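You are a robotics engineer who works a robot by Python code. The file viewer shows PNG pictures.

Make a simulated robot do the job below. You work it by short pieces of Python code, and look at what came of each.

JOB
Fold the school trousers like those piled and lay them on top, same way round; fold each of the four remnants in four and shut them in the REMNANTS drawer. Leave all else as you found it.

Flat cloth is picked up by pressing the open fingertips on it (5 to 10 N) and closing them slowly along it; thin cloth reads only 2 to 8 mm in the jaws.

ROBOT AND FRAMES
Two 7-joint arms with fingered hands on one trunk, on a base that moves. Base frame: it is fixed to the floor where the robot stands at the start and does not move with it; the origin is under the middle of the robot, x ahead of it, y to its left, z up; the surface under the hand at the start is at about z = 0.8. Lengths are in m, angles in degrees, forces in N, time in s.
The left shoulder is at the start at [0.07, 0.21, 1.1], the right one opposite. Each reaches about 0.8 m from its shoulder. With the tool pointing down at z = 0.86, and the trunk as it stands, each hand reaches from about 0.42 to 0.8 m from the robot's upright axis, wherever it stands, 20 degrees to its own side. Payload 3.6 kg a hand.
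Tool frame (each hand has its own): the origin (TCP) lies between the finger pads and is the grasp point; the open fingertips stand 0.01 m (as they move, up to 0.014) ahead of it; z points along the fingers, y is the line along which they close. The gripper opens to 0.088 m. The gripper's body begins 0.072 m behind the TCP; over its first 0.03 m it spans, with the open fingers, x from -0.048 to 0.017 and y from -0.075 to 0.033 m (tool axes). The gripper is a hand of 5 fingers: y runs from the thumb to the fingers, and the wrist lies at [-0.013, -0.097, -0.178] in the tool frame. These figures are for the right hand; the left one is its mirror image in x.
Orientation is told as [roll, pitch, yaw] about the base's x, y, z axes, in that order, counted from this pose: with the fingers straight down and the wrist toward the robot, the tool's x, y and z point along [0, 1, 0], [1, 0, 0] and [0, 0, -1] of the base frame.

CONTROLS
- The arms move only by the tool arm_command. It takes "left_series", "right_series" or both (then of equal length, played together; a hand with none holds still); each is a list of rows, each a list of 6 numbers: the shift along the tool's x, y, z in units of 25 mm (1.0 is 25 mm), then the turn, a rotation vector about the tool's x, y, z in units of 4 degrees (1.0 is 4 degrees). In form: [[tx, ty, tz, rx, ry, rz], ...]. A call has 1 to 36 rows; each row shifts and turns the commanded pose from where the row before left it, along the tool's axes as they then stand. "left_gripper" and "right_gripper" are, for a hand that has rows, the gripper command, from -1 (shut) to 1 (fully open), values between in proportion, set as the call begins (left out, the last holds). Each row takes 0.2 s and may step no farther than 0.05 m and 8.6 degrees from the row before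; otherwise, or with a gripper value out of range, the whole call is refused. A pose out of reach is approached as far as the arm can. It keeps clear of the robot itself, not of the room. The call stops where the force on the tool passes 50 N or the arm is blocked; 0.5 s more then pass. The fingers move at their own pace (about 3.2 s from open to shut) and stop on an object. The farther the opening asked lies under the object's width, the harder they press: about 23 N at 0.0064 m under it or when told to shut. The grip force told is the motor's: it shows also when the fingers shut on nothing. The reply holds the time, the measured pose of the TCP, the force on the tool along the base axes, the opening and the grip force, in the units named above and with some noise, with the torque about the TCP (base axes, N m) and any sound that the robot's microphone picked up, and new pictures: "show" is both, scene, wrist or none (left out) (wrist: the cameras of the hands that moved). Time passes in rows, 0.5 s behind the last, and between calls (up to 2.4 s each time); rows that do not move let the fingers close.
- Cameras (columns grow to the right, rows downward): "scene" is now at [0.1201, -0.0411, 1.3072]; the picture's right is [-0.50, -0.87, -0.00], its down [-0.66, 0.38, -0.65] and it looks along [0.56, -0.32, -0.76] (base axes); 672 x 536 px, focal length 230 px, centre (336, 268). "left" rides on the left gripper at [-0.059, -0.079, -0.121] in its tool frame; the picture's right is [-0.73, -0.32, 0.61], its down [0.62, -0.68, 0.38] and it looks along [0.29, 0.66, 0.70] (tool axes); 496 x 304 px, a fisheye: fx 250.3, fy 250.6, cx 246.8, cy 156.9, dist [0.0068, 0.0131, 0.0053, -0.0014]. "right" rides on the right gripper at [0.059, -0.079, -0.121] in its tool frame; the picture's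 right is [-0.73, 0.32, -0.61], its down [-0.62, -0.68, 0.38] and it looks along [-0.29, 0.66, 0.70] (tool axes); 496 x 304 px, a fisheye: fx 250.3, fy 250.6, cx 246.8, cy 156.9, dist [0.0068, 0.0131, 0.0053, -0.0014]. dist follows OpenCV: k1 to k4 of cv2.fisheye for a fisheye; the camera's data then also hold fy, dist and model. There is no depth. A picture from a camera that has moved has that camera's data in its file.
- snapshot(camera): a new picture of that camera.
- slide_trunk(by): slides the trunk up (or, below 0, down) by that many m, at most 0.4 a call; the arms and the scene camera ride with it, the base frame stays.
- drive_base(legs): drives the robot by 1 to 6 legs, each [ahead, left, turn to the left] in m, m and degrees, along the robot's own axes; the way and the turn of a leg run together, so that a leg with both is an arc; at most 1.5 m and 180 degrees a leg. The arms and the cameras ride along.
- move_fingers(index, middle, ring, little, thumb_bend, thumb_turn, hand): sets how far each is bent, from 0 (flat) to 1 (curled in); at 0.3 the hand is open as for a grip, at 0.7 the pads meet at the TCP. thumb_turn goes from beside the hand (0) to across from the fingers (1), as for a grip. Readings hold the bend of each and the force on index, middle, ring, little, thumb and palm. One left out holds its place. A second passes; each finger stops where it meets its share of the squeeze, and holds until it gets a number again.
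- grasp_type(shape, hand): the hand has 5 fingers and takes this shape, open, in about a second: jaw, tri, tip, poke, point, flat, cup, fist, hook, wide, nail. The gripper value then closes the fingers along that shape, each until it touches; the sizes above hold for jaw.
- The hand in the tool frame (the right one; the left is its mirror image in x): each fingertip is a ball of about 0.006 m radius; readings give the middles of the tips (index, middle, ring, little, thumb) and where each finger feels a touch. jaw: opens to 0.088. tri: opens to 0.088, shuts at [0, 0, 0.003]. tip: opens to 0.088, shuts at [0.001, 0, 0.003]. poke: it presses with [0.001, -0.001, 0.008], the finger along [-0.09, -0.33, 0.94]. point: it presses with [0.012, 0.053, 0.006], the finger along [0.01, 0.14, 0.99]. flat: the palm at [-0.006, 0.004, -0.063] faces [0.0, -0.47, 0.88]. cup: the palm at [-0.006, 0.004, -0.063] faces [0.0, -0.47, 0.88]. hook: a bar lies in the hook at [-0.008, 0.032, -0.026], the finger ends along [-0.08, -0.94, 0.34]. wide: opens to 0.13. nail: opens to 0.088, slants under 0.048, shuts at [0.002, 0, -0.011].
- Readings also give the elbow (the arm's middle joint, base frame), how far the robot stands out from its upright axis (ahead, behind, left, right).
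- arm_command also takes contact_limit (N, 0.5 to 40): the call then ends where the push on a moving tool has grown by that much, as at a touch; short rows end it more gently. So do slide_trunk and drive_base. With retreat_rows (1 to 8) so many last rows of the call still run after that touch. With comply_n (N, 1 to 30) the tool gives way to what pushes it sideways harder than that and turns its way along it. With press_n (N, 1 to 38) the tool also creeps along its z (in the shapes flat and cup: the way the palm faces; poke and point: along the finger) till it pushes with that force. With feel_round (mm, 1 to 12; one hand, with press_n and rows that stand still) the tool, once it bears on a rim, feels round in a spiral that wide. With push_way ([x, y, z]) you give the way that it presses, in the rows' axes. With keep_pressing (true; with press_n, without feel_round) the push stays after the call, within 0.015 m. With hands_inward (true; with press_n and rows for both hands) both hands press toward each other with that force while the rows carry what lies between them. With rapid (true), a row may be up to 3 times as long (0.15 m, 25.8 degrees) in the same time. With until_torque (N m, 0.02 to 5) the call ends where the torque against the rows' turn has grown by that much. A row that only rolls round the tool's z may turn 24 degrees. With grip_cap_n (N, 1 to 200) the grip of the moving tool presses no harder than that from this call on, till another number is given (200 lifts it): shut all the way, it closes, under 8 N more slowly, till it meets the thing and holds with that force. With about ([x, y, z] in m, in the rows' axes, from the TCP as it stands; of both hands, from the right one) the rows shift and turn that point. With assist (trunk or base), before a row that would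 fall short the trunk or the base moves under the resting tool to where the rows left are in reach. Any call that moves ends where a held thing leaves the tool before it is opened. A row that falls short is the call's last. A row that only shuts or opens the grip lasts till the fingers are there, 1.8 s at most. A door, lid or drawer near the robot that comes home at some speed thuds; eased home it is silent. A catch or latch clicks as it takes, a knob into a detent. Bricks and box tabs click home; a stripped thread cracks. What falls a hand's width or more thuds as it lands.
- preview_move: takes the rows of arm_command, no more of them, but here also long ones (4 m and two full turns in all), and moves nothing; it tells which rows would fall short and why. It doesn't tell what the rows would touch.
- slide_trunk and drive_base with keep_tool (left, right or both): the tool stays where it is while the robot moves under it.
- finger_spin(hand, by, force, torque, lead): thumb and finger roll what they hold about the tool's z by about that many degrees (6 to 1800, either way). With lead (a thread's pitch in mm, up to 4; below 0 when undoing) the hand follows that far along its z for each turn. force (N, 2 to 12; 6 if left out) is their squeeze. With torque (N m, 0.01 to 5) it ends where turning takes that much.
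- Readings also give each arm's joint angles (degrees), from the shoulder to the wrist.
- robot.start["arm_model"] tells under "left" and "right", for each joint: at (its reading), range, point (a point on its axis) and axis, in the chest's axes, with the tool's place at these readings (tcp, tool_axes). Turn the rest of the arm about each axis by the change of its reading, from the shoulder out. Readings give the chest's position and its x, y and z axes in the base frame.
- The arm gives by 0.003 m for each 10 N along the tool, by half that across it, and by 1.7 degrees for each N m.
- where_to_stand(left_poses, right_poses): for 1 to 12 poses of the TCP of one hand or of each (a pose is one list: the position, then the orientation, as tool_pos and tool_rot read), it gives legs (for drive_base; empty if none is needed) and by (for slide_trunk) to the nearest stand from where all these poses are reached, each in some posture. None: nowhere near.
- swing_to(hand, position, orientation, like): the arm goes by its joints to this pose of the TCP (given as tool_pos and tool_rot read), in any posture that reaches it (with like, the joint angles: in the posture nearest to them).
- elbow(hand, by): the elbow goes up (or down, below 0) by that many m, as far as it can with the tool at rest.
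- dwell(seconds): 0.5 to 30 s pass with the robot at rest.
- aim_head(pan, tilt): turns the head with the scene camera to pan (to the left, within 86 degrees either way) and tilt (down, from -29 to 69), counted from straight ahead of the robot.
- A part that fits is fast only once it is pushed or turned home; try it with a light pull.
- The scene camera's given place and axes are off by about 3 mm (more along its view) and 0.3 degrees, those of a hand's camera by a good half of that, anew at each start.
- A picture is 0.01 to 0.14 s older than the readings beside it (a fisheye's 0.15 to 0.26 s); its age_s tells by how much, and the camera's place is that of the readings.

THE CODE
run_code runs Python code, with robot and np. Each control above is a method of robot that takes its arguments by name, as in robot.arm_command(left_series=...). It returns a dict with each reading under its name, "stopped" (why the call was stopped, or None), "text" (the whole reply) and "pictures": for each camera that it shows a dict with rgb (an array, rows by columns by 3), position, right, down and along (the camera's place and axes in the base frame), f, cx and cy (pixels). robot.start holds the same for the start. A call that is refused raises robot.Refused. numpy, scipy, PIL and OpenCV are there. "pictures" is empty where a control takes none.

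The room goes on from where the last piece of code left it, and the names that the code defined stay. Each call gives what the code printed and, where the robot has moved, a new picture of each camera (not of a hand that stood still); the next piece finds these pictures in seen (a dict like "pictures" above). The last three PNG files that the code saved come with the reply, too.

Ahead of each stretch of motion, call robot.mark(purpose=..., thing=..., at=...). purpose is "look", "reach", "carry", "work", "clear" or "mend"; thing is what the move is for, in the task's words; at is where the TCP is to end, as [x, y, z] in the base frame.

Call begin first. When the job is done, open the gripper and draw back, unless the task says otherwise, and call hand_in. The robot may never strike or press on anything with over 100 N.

Request:
begin()

```text
The code runs in /workdir/runs/start0.
time: 0.0
left_tool_pos: [0.5688, -0.1135, 1.1065]
left_tool_rot: [0.1, 0.1, 0.0]
left_force: [0.0, 0.0, 0.0]
left_wrist_torque: [0.0, 0.0, 0.0]
left_opening: 0.0877
left_grasp_force: 0.2
left_shape: jaw
left_bend: [0.3, 0.3, 0.3, 0.3, 0.3, 0.97]
left_finger forces: [0.0, 0.1, 0.0, 0.0, 0.0, 0.1]
left_fingertips: [[-0.0052, 0.0483, 0.001], [0.0093, 0.05, 0.0031], [0.0231, 0.0504, 0.0004], [0.0365, 0.0487, -0.0169], [0.0002, -0.0502, 0.0012]]
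left_joint angles: [130.4, -7.4, -115.0, 64.0, -75.0, 68.9, -112.2]
left_elbow: [0.307, 0.145, 1.286]
right_tool_pos: [0.3934, -0.4103, 0.9329]
right_tool_rot: [0.1, 0.1, 0.1]
right_force: [0.0, 0.0, 0.0]
right_wrist_torque: [0.0, 0.0, 0.0]
right_opening: 0.0877
right_grasp_force: 0.1
right_shape: jaw
right_bend: [0.3, 0.3, 0.3, 0.3, 0.3, 0.97]
right_finger forces: [0.1, 0.0, 0.1, 0.0, 0.0, 0.1]
right_fingertips: [[0.0047, 0.0486, 0.0015], [-0.0089, 0.0495, 0.0029], [-0.0226, 0.0506, 0.0003], [-0.0361, 0.0477, -0.0166], [0.0007, -0.0496, 0.0004]]
right_joint angles: [7.8, 132.2, -34.7, 129.5, 81.9, -14.7, 43.2]
right_elbow: [0.068, -0.449, 1.295]
trunk travel left (down, up): [-0.636, 0.304]
robot x, y, heading: [0.0001, 0.0004, 0.0]
stands out: [0.63, 0.27, 0.27, 0.52]
chest position: [0.0024, -0.002, 1.0999]
chest axes: [[1.0, 0.0001, -0.0022], [-0.0001, 1.0, 0.0019], [0.0022, -0.0019, 1.0]]
head pan, tilt: [-30.0, 49.4]
at 0 s; pictures: scene, right, left
```

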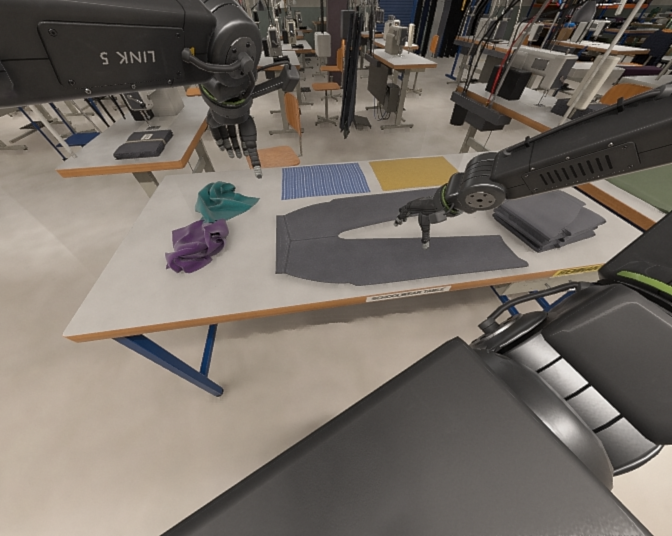

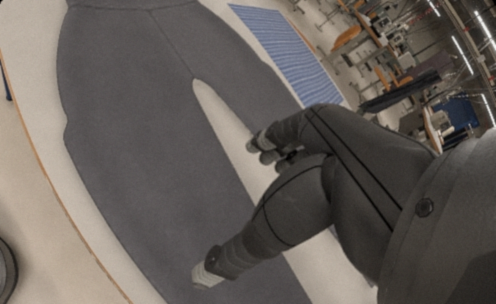

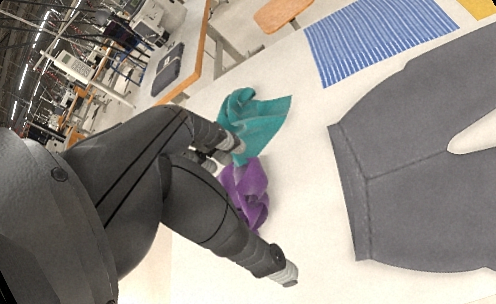

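```python
import numpy as np, cv2, json
from PIL import Image
S=robot.start
print(S.keys())
for k,v in S['pictures'].items():
    print(k,{a:(b if a!='rgb' else b.shape) for a,b in v.items()})
print(S['arm_model'])
def save(img,name,scale=2,crop=None):
    if crop is not None:
        x0,y0,x1,y1=crop; img=img[y0:y1,x0:x1]
    im=cv2.resize(img,None,fx=scale,fy=scale,interpolation=cv2.INTER_CUBIC)
    Image.fromarray(im).save(name)
save(S['pictures']['scene']['rgb'],'s0.png',2.5,(0,0,672,420))
save(S['pictures']['scene']['rgb'],'s1.png',6,(470,150,672,330))
import os; print(os.listdir('.'))
```

```text
dict_keys(['stopped', 'text', 'time', 'left_tool_pos', 'left_tool_rot', 'left_force', 'left_wrist_torque', 'left_opening', 'left_grasp_force', 'left_shape', 'left_bend', 'left_finger forces', 'left_fingertips', 'left_joint angles', 'left_elbow', 'right_tool_pos', 'right_tool_rot', 'right_force', 'right_wrist_torque', 'right_opening', 'right_grasp_force', 'right_shape', 'right_bend', 'right_finger forces', 'right_fingertips', 'right_joint angles', 'right_elbow', 'trunk travel left (down, up)', 'robot x, y, heading', 'stands out', 'chest position', 'chest axes', 'head pan, tilt', 'pictures', 'arm_model'])
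scene {'position': array([ 0.1201, -0.0411,  1.3072]), 'right': array([-4.995e-01, -8.663e-01, -5.000e-04]), 'down': array([-0.6593,  0.3806, -0.6484]), 'along': array([ 0.5619, -0.3236, -0.7613]), 'f': 229.5, 'cx': 336.0, 'cy': 268.0, 'age_s': 0.028, 'rgb': (536, 672, 3)}
right {'position': array([ 0.3153, -0.3514,  1.0538]), 'right': array([ 0.3253, -0.7271,  0.6046]), 'down': array([-0.6807, -0.6239, -0.384 ]), 'along': array([ 0.6564, -0.2866, -0.6979]), 'f': 250.3, 'cx': 246.8, 'cy': 156.9, 'fy': 250.6, 'dist': array([ 0.0068,  0.0131,  0.0053, -0.0014]), 'model': 'fisheye', 'age_s': 0.218, 'rgb': (304, 496, 3)}
left {'position': array([ 0.4898, -0.1725,  1.2279]), 'right': array([-0.3237, -0.725 , -0.6078]), 'down': array([-0.6822,  0.6241, -0.3812]), 'along': array([ 0.6557,  0.2912, -0.6966]), 'f': 250.3, 'cx': 246.8, 'cy': 156.9, 'fy': 250.6, 'dist': array([ 0.0068,  0.0131,  0.0053, -0.0014]), 'model': 'fisheye', 'age_s': 0.195, 'rgb': (304, 496, 3)}
{'left': {'at': [130.45, -7.37, -115.04, 64.01, -75.0, 68.86, -112.17], 'range': [[-66.0, 170.0], [-23.0, 147.0], [-147.0, 147.0], [2.0, 144.0], [-164.0, 164.0], [-81.0, 81.0], [-172.0, 172.0]], 'point': [[0.0676, 0.1444, 0.0], [0.0676, 0.2123, -0.0001], [0.1369, 0.2006, 0.0593], [0.3041, 0.1472, 0.1863], [0.3679, 0.0748, 0.2015], [0.4665, -0.0963, 0.1871], [0.4997, -0.0964, 0.1433]], 'axis': [[0.0, -1.0, 0.0019], [-0.6504, 0.0014, 0.7596], [-0.7533, 0.1271, -0.6453], [0.6306, 0.4185, -0.6537], [-0.4982, 0.864, 0.0726], [0.7381, 0.3787, 0.5584], [-0.604, 0.0022, 0.797]], 'slides': [False, False, False, False, False, False, False], 'tcp': [0.5639, -0.1094, 0.0096], 'tool_axes': [[0.0003, 1.0, -0.0026], [1.0, -0.0003, 0.0028], [0.0028, -0.0026, -1.0]]}, 'right': {'at': [7.76, 132.23, -34.73, 129.45, 81.89, -14.72, 43.15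], 'range': [[-66.0, 170.0], [-23.0, 147.0], [-147.0, 147.0], [2.0, 144.0], [-164.0, 164.0], [-81.0, 81.0], [-172.0, 172.0]], 'point': [[0.0676, -0.1403, 0.0006], [0.0676, -0.2082, 0.0007], [0.0591, -0.2763, 0.0621], [0.0647, -0.4462, 0.1965], [0.1469, -0.4537, 0.1444], [0.2919, -0.4193, 0.0139], [0.3251, -0.4194, -0.0299]], 'axis': [[0.0, -1.0, 0.0019], [-0.9905, -0.0003, -0.1373], [-0.0923, -0.7393, 0.6671], [0.4808, 0.5536, 0.68], [0.7319, 0.1737, -0.6589], [0.5459, -0.7282, 0.4144], [0.6043, -0.0005, -0.7968]], 'slides': [False, False, False, False, False, False, False], 'tcp': [0.3893, -0.4069, -0.1636], 'tool_axes': [[-0.0012, 1.0, -0.0015], [1.0, 0.0012, 0.0031], [0.0031, -0.0015, -1.0]]}}
['now.json', '.link', 's0.png', '.new', '.mark', '.shown', 's1.png', 'printed.txt', 'pics']
at 0 s; pictures: s0.png, s1.png
```

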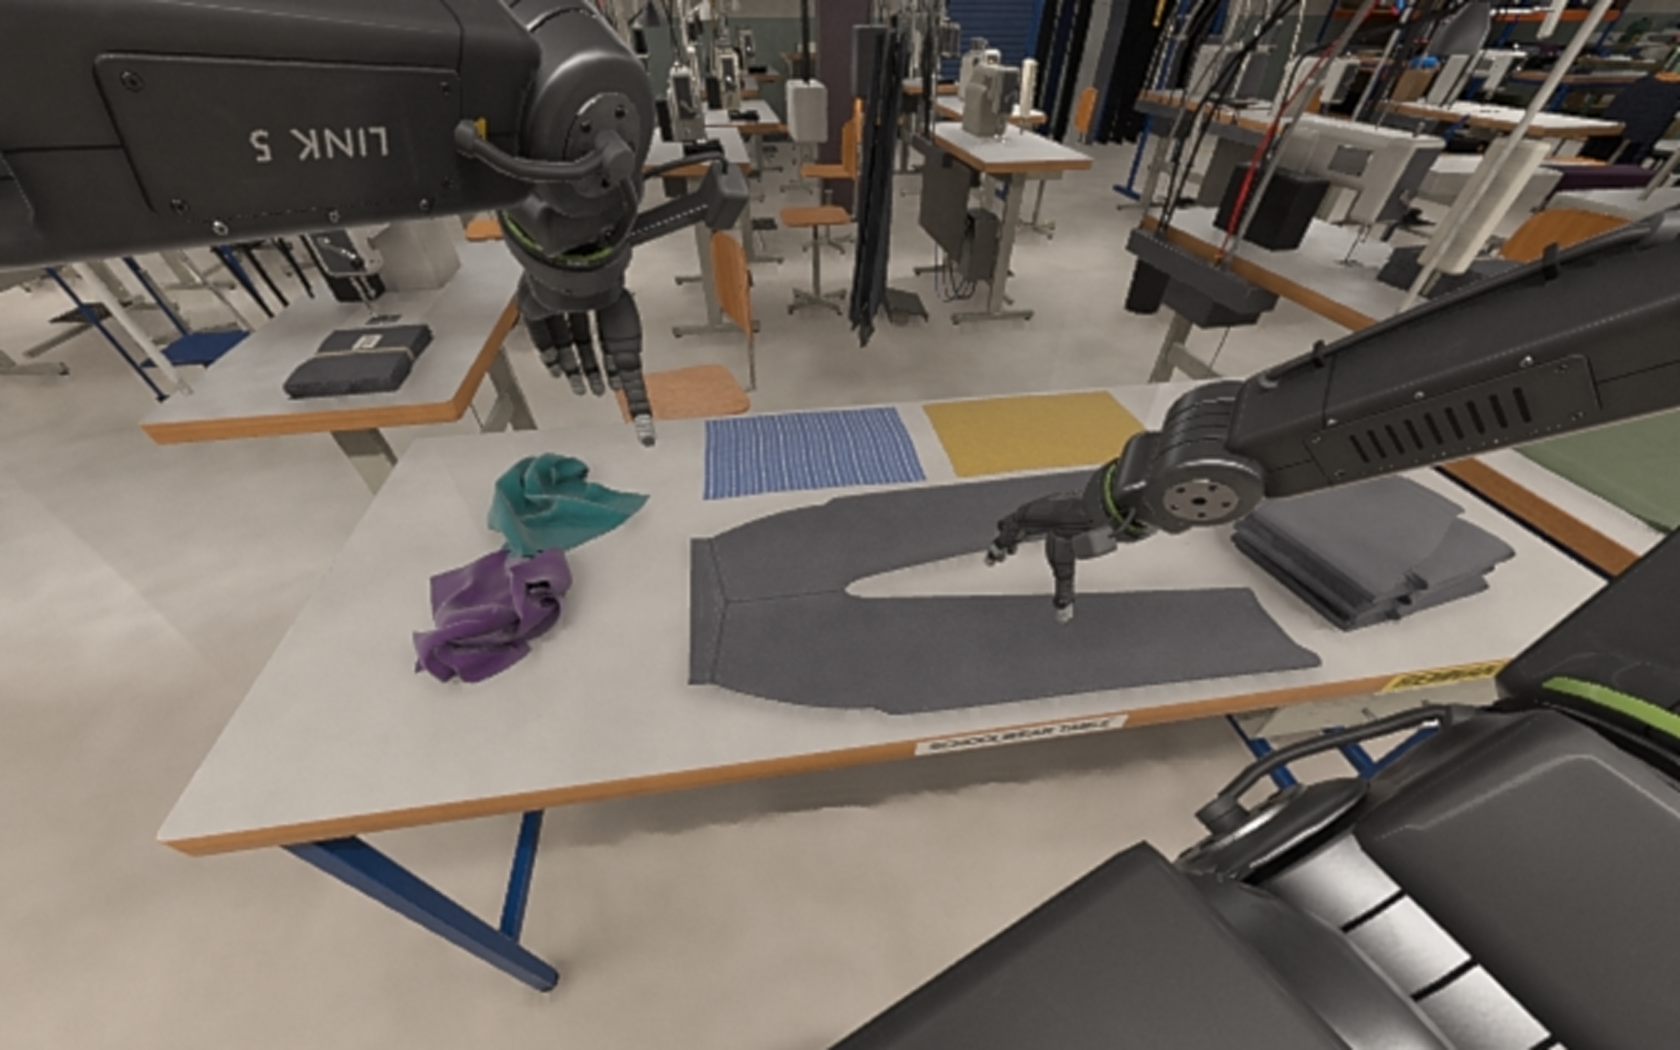

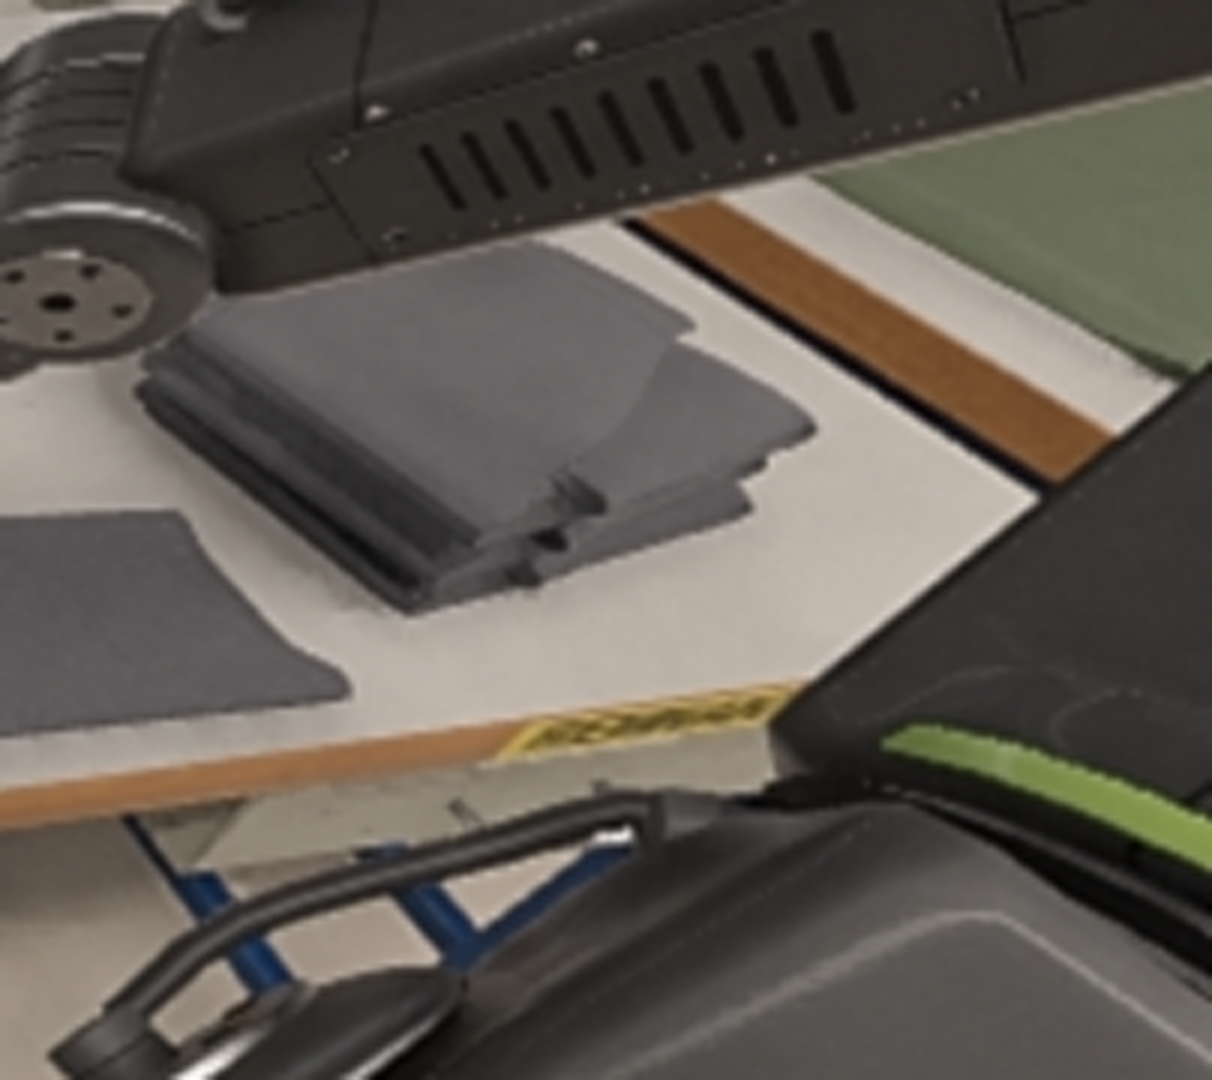

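```python
def project(c,P):
    P=np.asarray(P,float); d=P-c['position']
    x=d@c['right']; y=d@c['down']; z=d@c['along']
    if c.get('model')=='fisheye':
        r=np.hypot(x,y); th=np.arctan2(r,z); k=c['dist']
        td=th*(1+k[0]*th**2+k[1]*th**4+k[2]*th**6+k[3]*th**8)
        s=td/np.maximum(r,1e-9)
        u=c['cx']+c['f']*x*s; v=c['cy']+c['fy']*y*s
        bad=th>1.45
    else:
        u=c['cx']+c['f']*x/z; v=c['cy']+c['f']*y/z; bad=z<=0.01
    u=np.where(bad,-1e4,u); v=np.where(bad,-1e4,v)
    return np.stack([u,v],-1)
def ray(c,u,v):
    if c.get('model')=='fisheye':
        a=(u-c['cx'])/c['f']; b=(v-c['cy'])/c['fy']; td=np.hypot(a,b); th=td; k=c['dist']
        for i in range(20):
            th=td/(1+k[0]*th**2+k[1]*th**4+k[2]*th**6+k[3]*th**8)
        s=np.sin(th)/max(td,1e-9); d=c['right']*a*s+c['down']*b*s+c['along']*np.cos(th)
    else:
        d=c['right']*(u-c['cx'])/c['f']+c['down']*(v-c['cy'])/c['f']+c['along']
    return d/np.linalg.norm(d)
def hit(c,u,v,z=0.8):
    d=ray(c,u,v); t=(z-c['position'][2])/d[2]; return c['position']+t*d
def tri(obs):
    A=np.zeros((3,3)); b=np.zeros(3)
    for c,u,v in obs:
        d=ray(c,u,v); M=np.eye(3)-np.outer(d,d); A+=M; b+=M@c['position']
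    p=np.linalg.solve(A,b)
    return p,[np.round(project(c,p)-[u,v],1) for c,u,v in obs]
def topdown(c,name,xr=(-0.2,1.3),yr=(-1.5,0.5),z=0.8,ppm=700,grid=0.1):
    # picture up = +x, picture left = +y
    W=int((yr[1]-yr[0])*ppm); H=int((xr[1]-xr[0])*ppm)
    jj,ii=np.meshgrid(np.arange(W),np.arange(H))
    P=np.stack([xr[1]-ii/ppm,yr[1]-jj/ppm,np.full(ii.shape,z)],-1)
    uv=project(c,P).astype(np.float32)
    im=cv2.remap(c['rgb'],uv[...,0],uv[...,1],cv2.INTER_CUBIC)
    im=np.ascontiguousarray(im)
    if grid:
        ov=im.copy()
        for x in np.arange(np.ceil(xr[0]/grid)*grid,xr[1],grid):
            i=int(round((xr[1]-x)*ppm)); cv2.line(ov,(0,i),(W,i),(255,0,0),1)
        for y in np.arange(np.ceil(yr[0]/grid)*grid,yr[1],grid):
            j=int(round((yr[1]-y)*ppm)); cv2.line(ov,(j,0),(j,H),(255,0,0),1)
        im=cv2.addWeighted(ov,0.3,im,0.7,0)
        for x in np.arange(np.ceil(xr[0]/grid)*grid,xr[1],grid):
            i=int(round((xr[1]-x)*ppm)); cv2.putText(im,'%.2f'%x,(2,i-2),0,0.45,(255,255,0),1)
        for y in np.arange(np.ceil(yr[0]/grid)*grid,yr[1],grid):
            j=int(round((yr[1]-y)*ppm)); cv2.putText(im,'%.2f'%y,(j+2,12),0,0.45,(255,255,0),1)
    if name: Image.fromarray(im).save(name)
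    return im
P0=S['pictures']
topdown(P0['scene'],'t0.png')
topdown(P0['left'],'t1.png',xr=(0.2,1.2),yr=(-0.8,0.5))
topdown(P0['right'],'t2.png',xr=(0.0,1.2),yr=(-1.0,0.3))
print(tri([(P0['scene'],338,235.5),(P0['left'],447,149),(P0['right'],194,79)]))
print(tri([(P0['scene'],282.5,199),(P0['left'],324,87),(P0['right'],228,5)]))
print(tri([(P0['scene'],276,273),(P0['left'],357,261)]))
print(tri([(P0['scene'],276.5,215.5),(P0['left'],327,126)]))
```

```text
(array([ 0.60406636, -0.32559507,  0.80564028]), [array([-0.5,  1.1]), array([0.8, 0.3]), array([ 2.5, -1.1])])
(array([ 0.89471515, -0.24527117,  0.80344157]), [array([-0.9,  1.1]), array([ 1.3, -0. ]), array([ 2. , -0.7])])
(array([ 0.54892641, -0.09613456,  0.81770607]), [array([-0.4, -0. ]), array([ 0.7, -0.1])])
(array([ 0.79667977, -0.18883596,  0.81582882]), [array([-0.5, -0.1]), array([ 0.8, -0.2])])
at 0 s; pictures: t0.png, t1.png, t2.png
```

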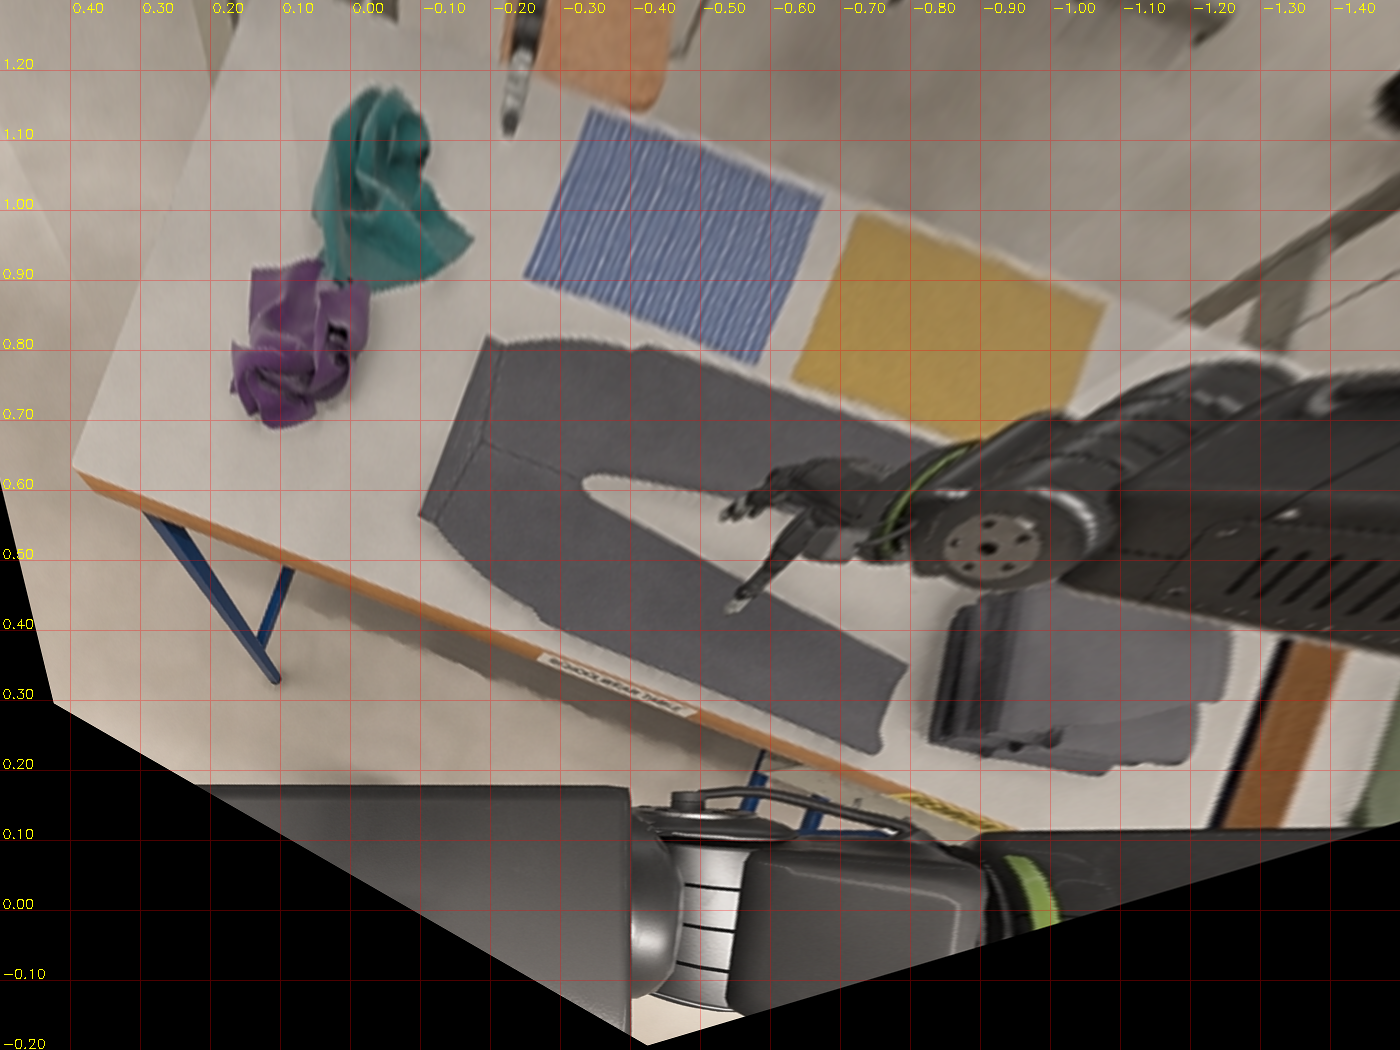

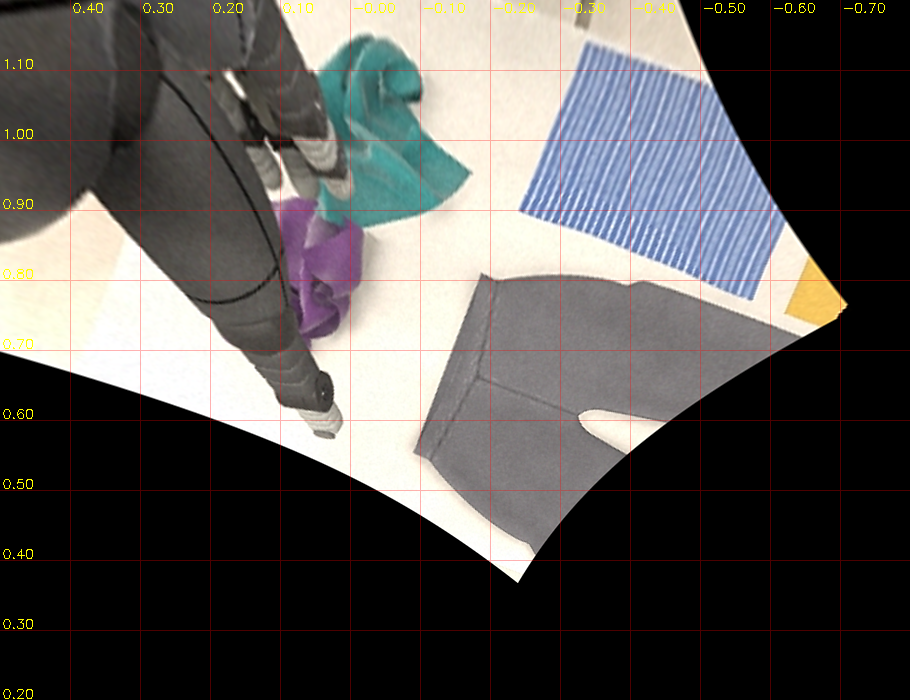

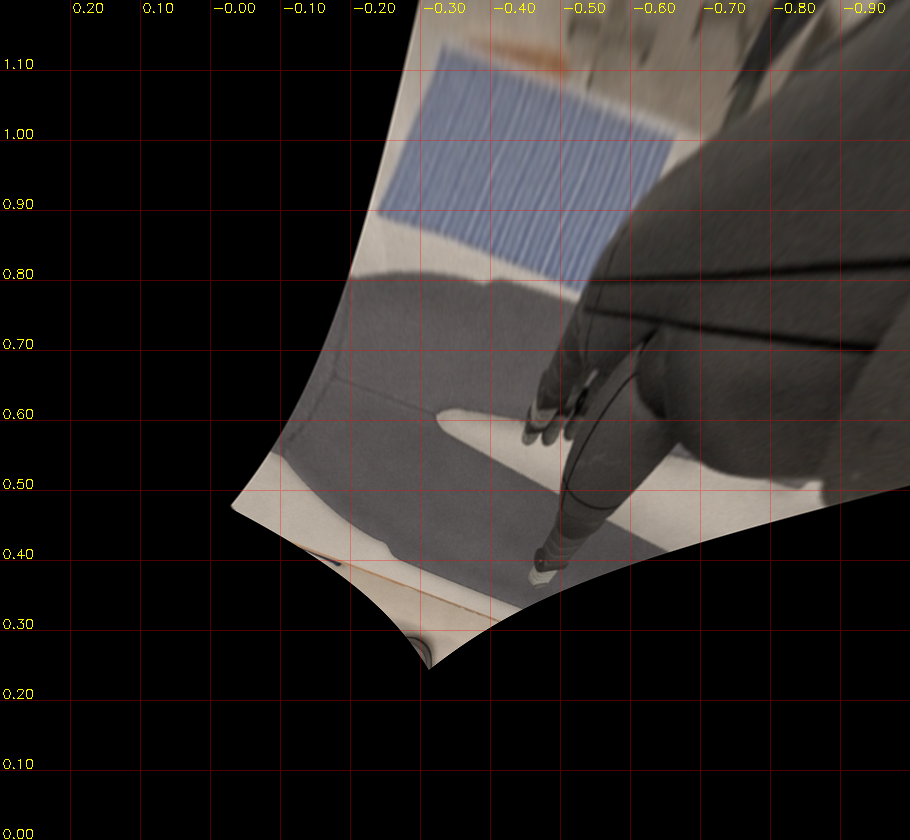

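```python
from scipy.spatial.transform import Rotation as Rot, Slerp
c=P0['scene']; img=c['rgb'].astype(int)
# table front edge: top of the orange band
pts=[]
for u in list(range(75,360,5))+list(range(458,545,5)):
    v0=int(335-(u-65)*0.1335)
    col=img[v0-8:v0+8,u]; s=col[:,0]-col[:,2]
    k=np.argmax(s>(s[:3].mean()+s.max())/2)
    th=(s[:3].mean()+s.max())/2
    vv=v0-8+k-1+(th-s[k-1])/(s[k]-s[k-1])
    pts.append(hit(c,u,vv,0.8))
pts=np.array(pts); a=np.polyfit(pts[:,1],pts[:,0],1); print(a,np.degrees(np.arctan(a[0])),np.std(np.polyval(a,pts[:,1])-pts[:,0]))
TH=-np.arctan(a[0]); 
RT=Rot.from_euler('z',TH).as_matrix()
def W(p): return RT@np.asarray(p,float)      # table -> base
def T(p): return RT.T@np.asarray(p,float)    # base -> table
def camT(c):
    d=dict(c)
    for k in ('position','right','down','along'): d[k]=T(c[k])
    return d
print(np.degrees(TH),T(pts[0]),T(pts[-1]))
topdown(camT(c),'t0.png',xr=(0.3,1.3),yr=(-1.3,0.75),ppm=800)
print([m for m in dir(robot) if not m.startswith('_')])
```

```text
[0.3808485  0.47931121] 20.849260286954685 0.00028275477953648584
-20.849260286954685 [0.44835075 0.56829663 0.8       ] [ 0.44734613 -0.64804828  0.8       ]
['Refused', 'start']
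at 0 s; pictures: t0.png
```

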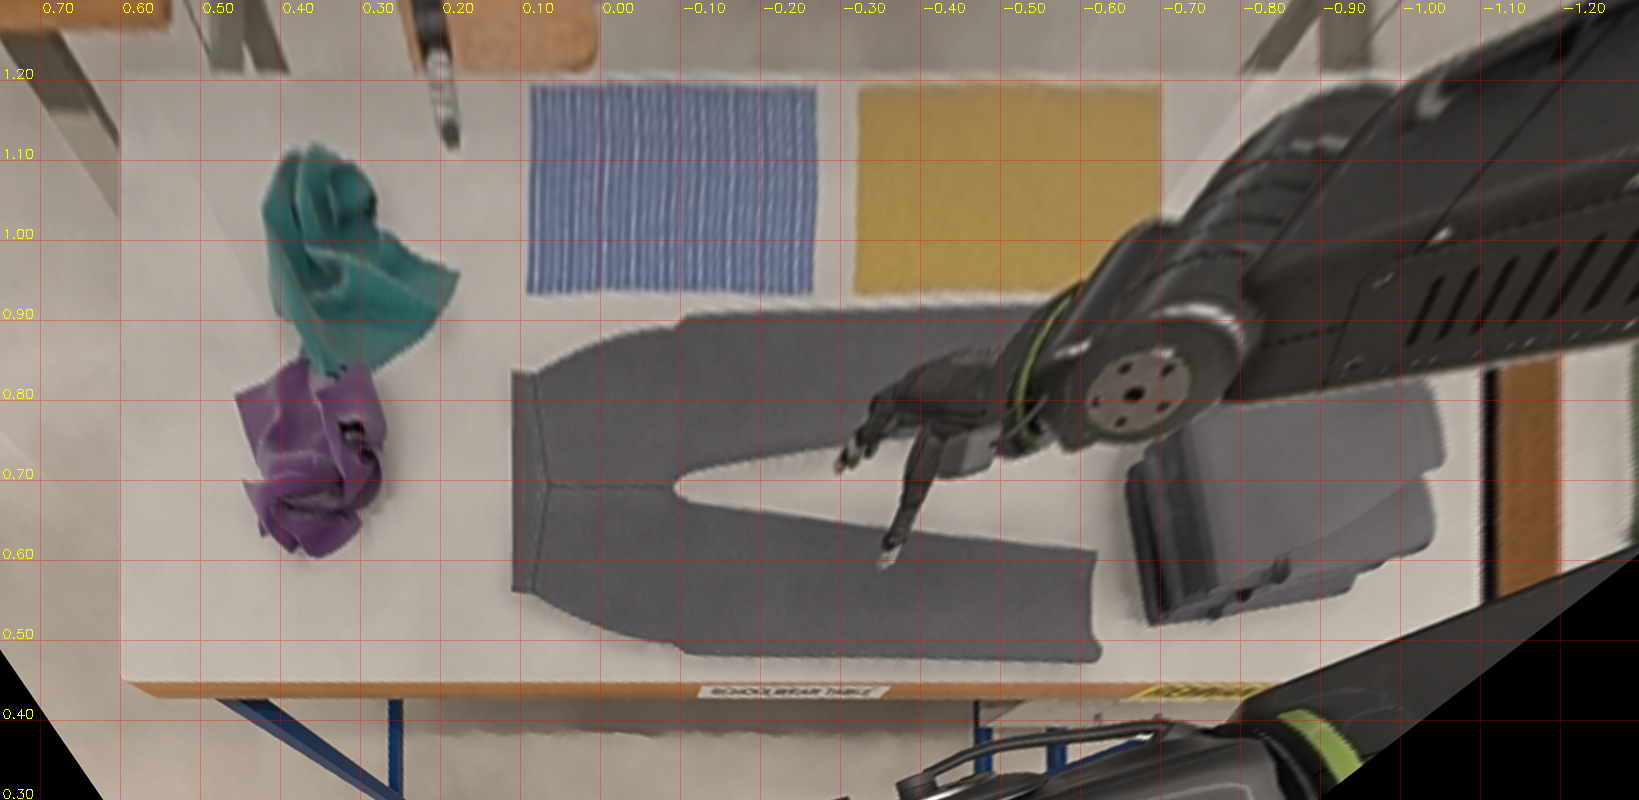

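```python
R0=np.array([[0,1,0],[1,0,0],[0,0,-1.]]).T
def ORI(roll=0,pitch=0,yaw=0): return Rot.from_euler('xyz',[roll,pitch,yaw],degrees=True).as_matrix()@R0
def RPY(R): return Rot.from_matrix(R@R0.T).as_euler('xyz',degrees=True)
st=dict(S)
def upd(r):
    for k,v in r.items():
        if k not in('pictures',): st[k]=v
    return r
def pose(h):
    return T(st[h+'_tool_pos']), RT.T@ORI(*st[h+'_tool_rot'])
def base():
    x,y,hd=st['robot x, y, heading']; p=T([x,y,0]); return p[0],p[1],hd-np.degrees(TH)
def show(hs=('left','right')):
    print('t',st['time'],'stopped',st['stopped'],'base',np.round(base(),3),'chest z',st['chest position'][2])
    for h in hs:
        p,R=pose(h)
        print(' ',h,np.round(p,4),np.round(RPY(R),1),'F',np.round(T(st[h+'_force']),1),'open',st[h+'_opening'],'grip',st[h+'_grasp_force'],'ff',st[h+'_finger forces'],'q',st[h+'_joint angles'])
def rows_from(p0,Rr0,poses):
    rows=[]; p,R=p0,Rr0
    for q,Q in poses:
        d=R.T@(q-p)/0.025; w=Rot.from_matrix(R.T@Q).as_rotvec(degrees=True)/4
        rows.append([float(x) for x in np.r_[d,w]]); p,R=q,Q
    return rows
from scipy.interpolate import PchipInterpolator
def curve(start,wps,smooth=True):
    ps=[start[0]]; Rs=[start[1]]
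    for w in wps:
        ps.append(np.array(w[0],float)); Rs.append(Rs[-1] if w[1] is None else w[1])
    ps=np.array(ps)
    seg=[max(np.linalg.norm(ps[i+1]-ps[i])/0.045,Rot.from_matrix(Rs[i].T@Rs[i+1]).magnitude()/np.radians(7.8),1e-3) for i in range(len(ps)-1)]
    s=np.r_[0,np.cumsum(seg)]
    f=PchipInterpolator(s,ps) if (smooth and len(ps)>2) else (lambda t:np.array([np.interp(t,s,ps[:,k]) for k in range(3)]))
    sl=Slerp(s,Rot.from_matrix(np.array(Rs)))
    return (lambda a:(np.array(f(min(a*s[-1],s[-1]))),sl(min(a*s[-1],s[-1])).as_matrix())),s[-1]
def ease(n,e=0.5):
    t=np.arange(1,n+1)/n
    return (1-e)*t+e*(3*t*t-2*t**3)
def plan(L=None,R=None,step=0.045,n=None,smooth=True,e=0.4,rs=8.2):
    cs={}
    for h,w in (('left',L),('right',R)):
        if w is not None: cs[h]=curve(pose(h),w,smooth)
    k=n or 1
    while True:
        out={h:rows_from(*pose(h),[c[0](a) for a in ease(k,e)]) for h,c in cs.items()}
        ok=all(np.linalg.norm(r[:3])*0.025<=step and np.linalg.norm(r[3:])*4<=rs for rr in out.values() for r in rr)
        if ok: return out
        k+=1
def run(out,lg=None,rg=None,hold=0,**kw):
    out={h:rr+[[0.]*6]*hold for h,rr in out.items()}
    n=len(next(iter(out.values()))); r=None
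    for i in range(0,n,36):
        a={h+'_series':rr[i:i+36] for h,rr in out.items()}
        if i==0:
            if lg is not None: a['left_gripper']=lg
            if rg is not None: a['right_gripper']=rg
        r=upd(robot.arm_command(**a,**kw))
        if r['stopped']: print('STOP',r['stopped']); break
    return r
def move(L=None,R=None,lg=None,rg=None,step=0.045,n=None,smooth=True,e=0.4,hold=0,**kw):
    return run(plan(L,R,step,n,smooth,e),lg,rg,hold,**kw)
def prev(L=None,R=None,**k):
    out=plan(L,R,**k)
    r=robot.preview_move(**{h+'_series':rr[:36] for h,rr in out.items()}); print(len(next(iter(out.values()))),'rows:',r['text']); return r
def G(w): return float(np.clip(2*w/0.088-1,-1,1))
def mark(purpose,thing,at): robot.mark(purpose=purpose,thing=thing,at=[float(x) for x in W(at)])
AM=S['arm_model']
def fk(h,q):
    m=AM[h]; R=np.eye(3); t=np.zeros(3); pts=[]; axs=[]
    for i in range(7):
        p=np.array(m['point'][i]); a=np.array(m['axis'][i]); a=a/np.linalg.norm(a)
        pts.append(R@p+t); axs.append(R@a)
        Ri=Rot.from_rotvec(a*np.radians(q[i]-m['at'][i])).as_matrix()
        t=t+R@(p-Ri@p); R=R@Ri
    return R@np.array(m['tcp'])+t,R@np.array(m['tool_axes']).T,np.array(pts),np.array(axs)
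from scipy.optimize import least_squares
def ik(h,p,R,q0,margin=4,w=0.0003):
    rg=np.array(AM[h]['range']); lo=rg[:,0]+margin; hi=rg[:,1]-margin
    q0=np.clip(q0,lo+.01,hi-.01)
    def f(q):
        a,A,_,_=fk(h,q); return np.r_[(a-p),0.2*Rot.from_matrix(A@R.T).as_rotvec(),w*np.radians(q-q0)]
    s=least_squares(f,q0,bounds=(lo,hi),x_scale=50,max_nfev=60)
    return s.x,np.linalg.norm(s.fun[:6])
for h in('left','right'):
    print(h,[np.round(x,3) for x in fk(h,np.zeros(7))[:3]])
show()
print(robot.where_to_stand(left_poses=[list(W([0.82,0.08,0.81]))+[0,0,-20.8],list(W([0.56,0.08,0.81]))+[0,0,-20.8]],right_poses=[list(W([0.89,-0.57,0.81]))+[0,0,-20.8],list(W([0.5,-0.57,0.81]))+[0,0,-20.8]])['text'])
```

```text
left [array([ 0.04 ,  0.198, -0.798]), array([[ 0.   ,  0.8  , -0.6  ],
       [ 1.   , -0.001, -0.002],
       [-0.002, -0.6  , -0.8  ]]), array([[ 0.068,  0.144,  0.   ],
       [ 0.068,  0.212, -0.   ],
       [ 0.068,  0.212, -0.092],
       [ 0.097,  0.212, -0.307],
       [ 0.068,  0.211, -0.4  ],
       [ 0.069,  0.211, -0.598],
       [ 0.069,  0.211, -0.653]])]
right [array([ 0.04 , -0.197, -0.798]), array([[-0.   ,  0.8  , -0.6  ],
       [ 1.   , -0.001, -0.001],
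       [-0.002, -0.6  , -0.8  ]]), array([[ 0.068, -0.14 ,  0.001],
       [ 0.068, -0.208,  0.001],
       [ 0.068, -0.208, -0.091],
       [ 0.097, -0.209, -0.306],
       [ 0.069, -0.209, -0.399],
       [ 0.069, -0.209, -0.597],
       [ 0.069, -0.209, -0.652]])]
t 0.0 stopped None base [-0.     0.    20.849] chest z 1.0999
  left [0.572  0.0964 1.1065] [ 0.1  0.1 20.8] F [0. 0. 0.] open 0.0877 grip 0.2 ff [0.0, 0.1, 0.0, 0.0, 0.0, 0.1] q [130.4, -7.4, -115.0, 64.0, -75.0, 68.9, -112.2]
  right [ 0.5137 -0.2434  0.9329] [ 0.1  0.1 20.9] F [0. 0. 0.] open 0.0877 grip 0.1 ff [0.1, 0.0, 0.1, 0.0, 0.0, 0.1] q [7.8, 132.2, -34.7, 129.5, 81.9, -14.7, 43.2]
legs: [[0.3, -0.225, 0.0]]
by: 0.1
at 0 s; pictures: scene
```

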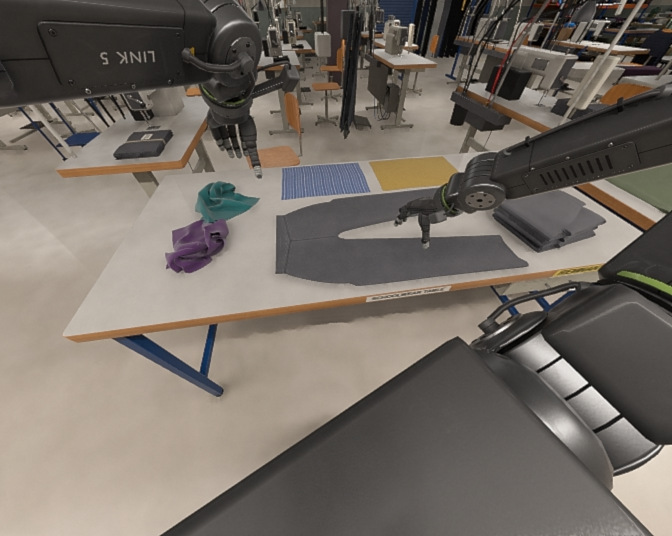

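```python
def toChest(p,R,b,cz):
    Rb=Rot.from_euler('z',b[2],degrees=True).as_matrix()
    return Rb.T@(np.array(p)-[b[0],b[1],cz]),Rb.T@R
def reach(h,p,R,b,cz,q0=None):
    if q0 is None: q0=np.array([35,25,0,60,0,-45,0.])
    pc,Rc=toChest(p,R,b,cz); q,e=ik(h,pc,Rc,np.array(q0,float)); el=fk(h,q)[2][3]
    return np.round(q,0),round(e,4),np.round(el+[0,0,cz],2)
for q in ([45,0,0,45,0,50,0],[45,0,0,45,0,-50,0],[45,30,0,45,0,0,0]):
    for h in('left','right'):
        a,A,pts,_=fk(h,q); print(h,q,np.round(a,2),np.round(RPY(A)),np.round(pts[3],2))
```

```text
left [45, 0, 0, 45, 0, 50, 0] [ 0.75  0.2  -0.09] [-180.  -77.  180.] [ 0.31  0.21 -0.2 ]
right [45, 0, 0, 45, 0, 50, 0] [ 0.75 -0.2  -0.09] [-180.  -77.  180.] [ 0.31 -0.21 -0.2 ]
left [45, 0, 0, 45, 0, -50, 0] [ 0.7  0.2 -0.4] [-0. -3. -0.] [ 0.31  0.21 -0.2 ]
right [45, 0, 0, 45, 0, -50, 0] [ 0.7 -0.2 -0.4] [-0. -3.  0.] [ 0.31 -0.21 -0.2 ]
left [45, 30, 0, 45, 0, 0, 0] [ 0.74  0.55 -0.19] [ 35. -52.  -6.] [ 0.28  0.37 -0.17]
right [45, 30, 0, 45, 0, 0, 0] [ 0.74 -0.55 -0.19] [-35. -52.   7.] [ 0.28 -0.36 -0.17]
at 0 s; pictures: none, as the robot has not moved
```

```python
for b,cz in (((0.17,-0.26,0),1.15),((0.2,-0.26,0),1.2),((0.17,-0.26,0),1.1)):
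    print(b,cz)
    for h,p,o in (('left',[0.86,0.02,0.805],(0,0,0)),('left',[0.52,0.02,0.805],(0,0,0)),('right',[0.9,-0.54,0.805],(0,0,0)),('right',[0.9,-0.54,0.805],(0,-20,0)),('right',[0.49,-0.54,0.805],(0,0,0)),('right',[0.49,-0.54,0.805],(0,20,0)),('right',[0.7,-0.54,0.98],(0,0,0))):
        print('  ',h,p,o,reach(h,p,ORI(*o),b,cz))
# what the hand cameras see of the robot's own base
save(P0['right']['rgb'],'s0.png',3)
save(P0['left']['rgb'],'s1.png',3)
```

```text
(0.17, -0.26, 0) 1.15
   left [0.86, 0.02, 0.805] (0, 0, 0) (array([ 45.,  11.,  -3.,  55.,  12., -64.,  -4.]), np.float64(0.0), array([0.3 , 0.27, 0.96]))
   left [0.52, 0.02, 0.805] (0, 0, 0) (array([-25.,  29.,   8., 139.,  21., -77.,  17.]), np.float64(0.0), array([-0.02,  0.36,  0.89]))
   right [0.9, -0.54, 0.805] (0, 0, 0) (array([ 61.,   9.,  -4.,  26.,  14., -50.,  -8.]), np.float64(0.0), array([ 0.35, -0.26,  1.03]))
   right [0.9, -0.54, 0.805] (0, -20, 0) (array([ 41.,  12.,  -4.,  54.,  17., -38.,  -5.]), np.float64(0.0), array([ 0.29, -0.27,  0.94]))
   right [0.49, -0.54, 0.805] (0, 0, 0) (array([-28.,  20.,  16., 140.,  25., -77.,   5.]), np.float64(0.014), array([-0.04, -0.32,  0.89]))
   right [0.49, -0.54, 0.805] (0, 20, 0) (array([ -9.,  69., -16., 136.,  44., -77.,  49.]), np.float64(0.0), array([ 0.08, -0.49,  1.03]))
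   right [0.7, -0.54, 0.98] (0, 0, 0) (array([ 62.,  64., -55., 114.,  57., -77.,  45.]), np.float64(0.0), array([ 0.21, -0.47,  1.09]))
(0.2, -0.26, 0) 1.2
   left [0.86, 0.02, 0.805] (0, 0, 0) (array([ 37.,  12.,  -3.,  60.,  13., -60.,  -3.]), np.float64(0.0), array([0.27, 0.27, 0.98]))
   left [0.52, 0.02, 0.805] (0, 0, 0) (array([-33.,  18.,  11., 136.,  17., -67.,   6.]), np.float64(0.0), array([-0.07,  0.31,  0.94]))
   right [0.9, -0.54, 0.805] (0, 0, 0) (array([ 49.,  10.,  -3.,  38.,  13., -51.,  -7.]), np.float64(0.0), array([ 0.32, -0.26,  1.02]))
   right [0.9, -0.54, 0.805] (0, -20, 0) (array([ 33.,  13.,  -6.,  57.,  17., -33.,  -4.]), np.float64(0.0), array([ 0.26, -0.27,  0.97]))
   right [0.49, -0.54, 0.805] (0, 0, 0) (array([-41.,  19.,  12., 139.,  18., -62.,   7.]), np.float64(0.0), array([-0.1 , -0.31,  0.96]))
   right [0.49, -0.54, 0.805] (0, 20, 0) (array([-20.,  66., -16., 134.,  34., -70.,  50.]), np.float64(0.0), array([ 0.05, -0.48,  1.07]))
   right [0.7, -0.54, 0.98] (0, 0, 0) (array([ 39.,  63., -38., 120.,  48., -77.,  45.]), np.float64(0.0), array([ 0.18, -0.47,  1.1 ]))
(0.17, -0.26, 0) 1.1
   left [0.86, 0.02, 0.805] (0, 0, 0) (array([ 47.,  12.,  -3.,  61.,  12., -72.,  -3.]), np.float64(0.0), array([0.31, 0.27, 0.92]))
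   left [0.52, 0.02, 0.805] (0, 0, 0) (array([-20.,  78.,  -5., 140.,  35., -61.,  59.]), np.float64(0.0219), array([0.07, 0.51, 1.03]))
   right [0.9, -0.54, 0.805] (0, 0, 0) (array([ 59.,  12.,  -8.,  39.,  16., -61.,  -5.]), np.float64(0.0), array([ 0.34, -0.27,  0.97]))
   right [0.9, -0.54, 0.805] (0, -20, 0) (array([ 42.,  14.,  -5.,  62.,  16., -47.,  -2.]), np.float64(0.0), array([ 0.29, -0.28,  0.9 ]))
   right [0.49, -0.54, 0.805] (0, 0, 0) (array([-26.,  44.,  15., 140.,  40., -77.,  24.]), np.float64(0.039), array([-0.  , -0.43,  0.9 ]))
   right [0.49, -0.54, 0.805] (0, 20, 0) (array([ -1.,  78., -18., 140.,  55., -77.,  54.]), np.float64(0.0026), array([ 0.09, -0.51,  1.03]))
   right [0.7, -0.54, 0.98] (0, 0, 0) (array([ 82.,  66., -70., 113.,  66., -77.,  46.]), np.float64(0.0), array([ 0.22, -0.48,  1.09]))
at 0 s; pictures: s0.png, s1.png
```

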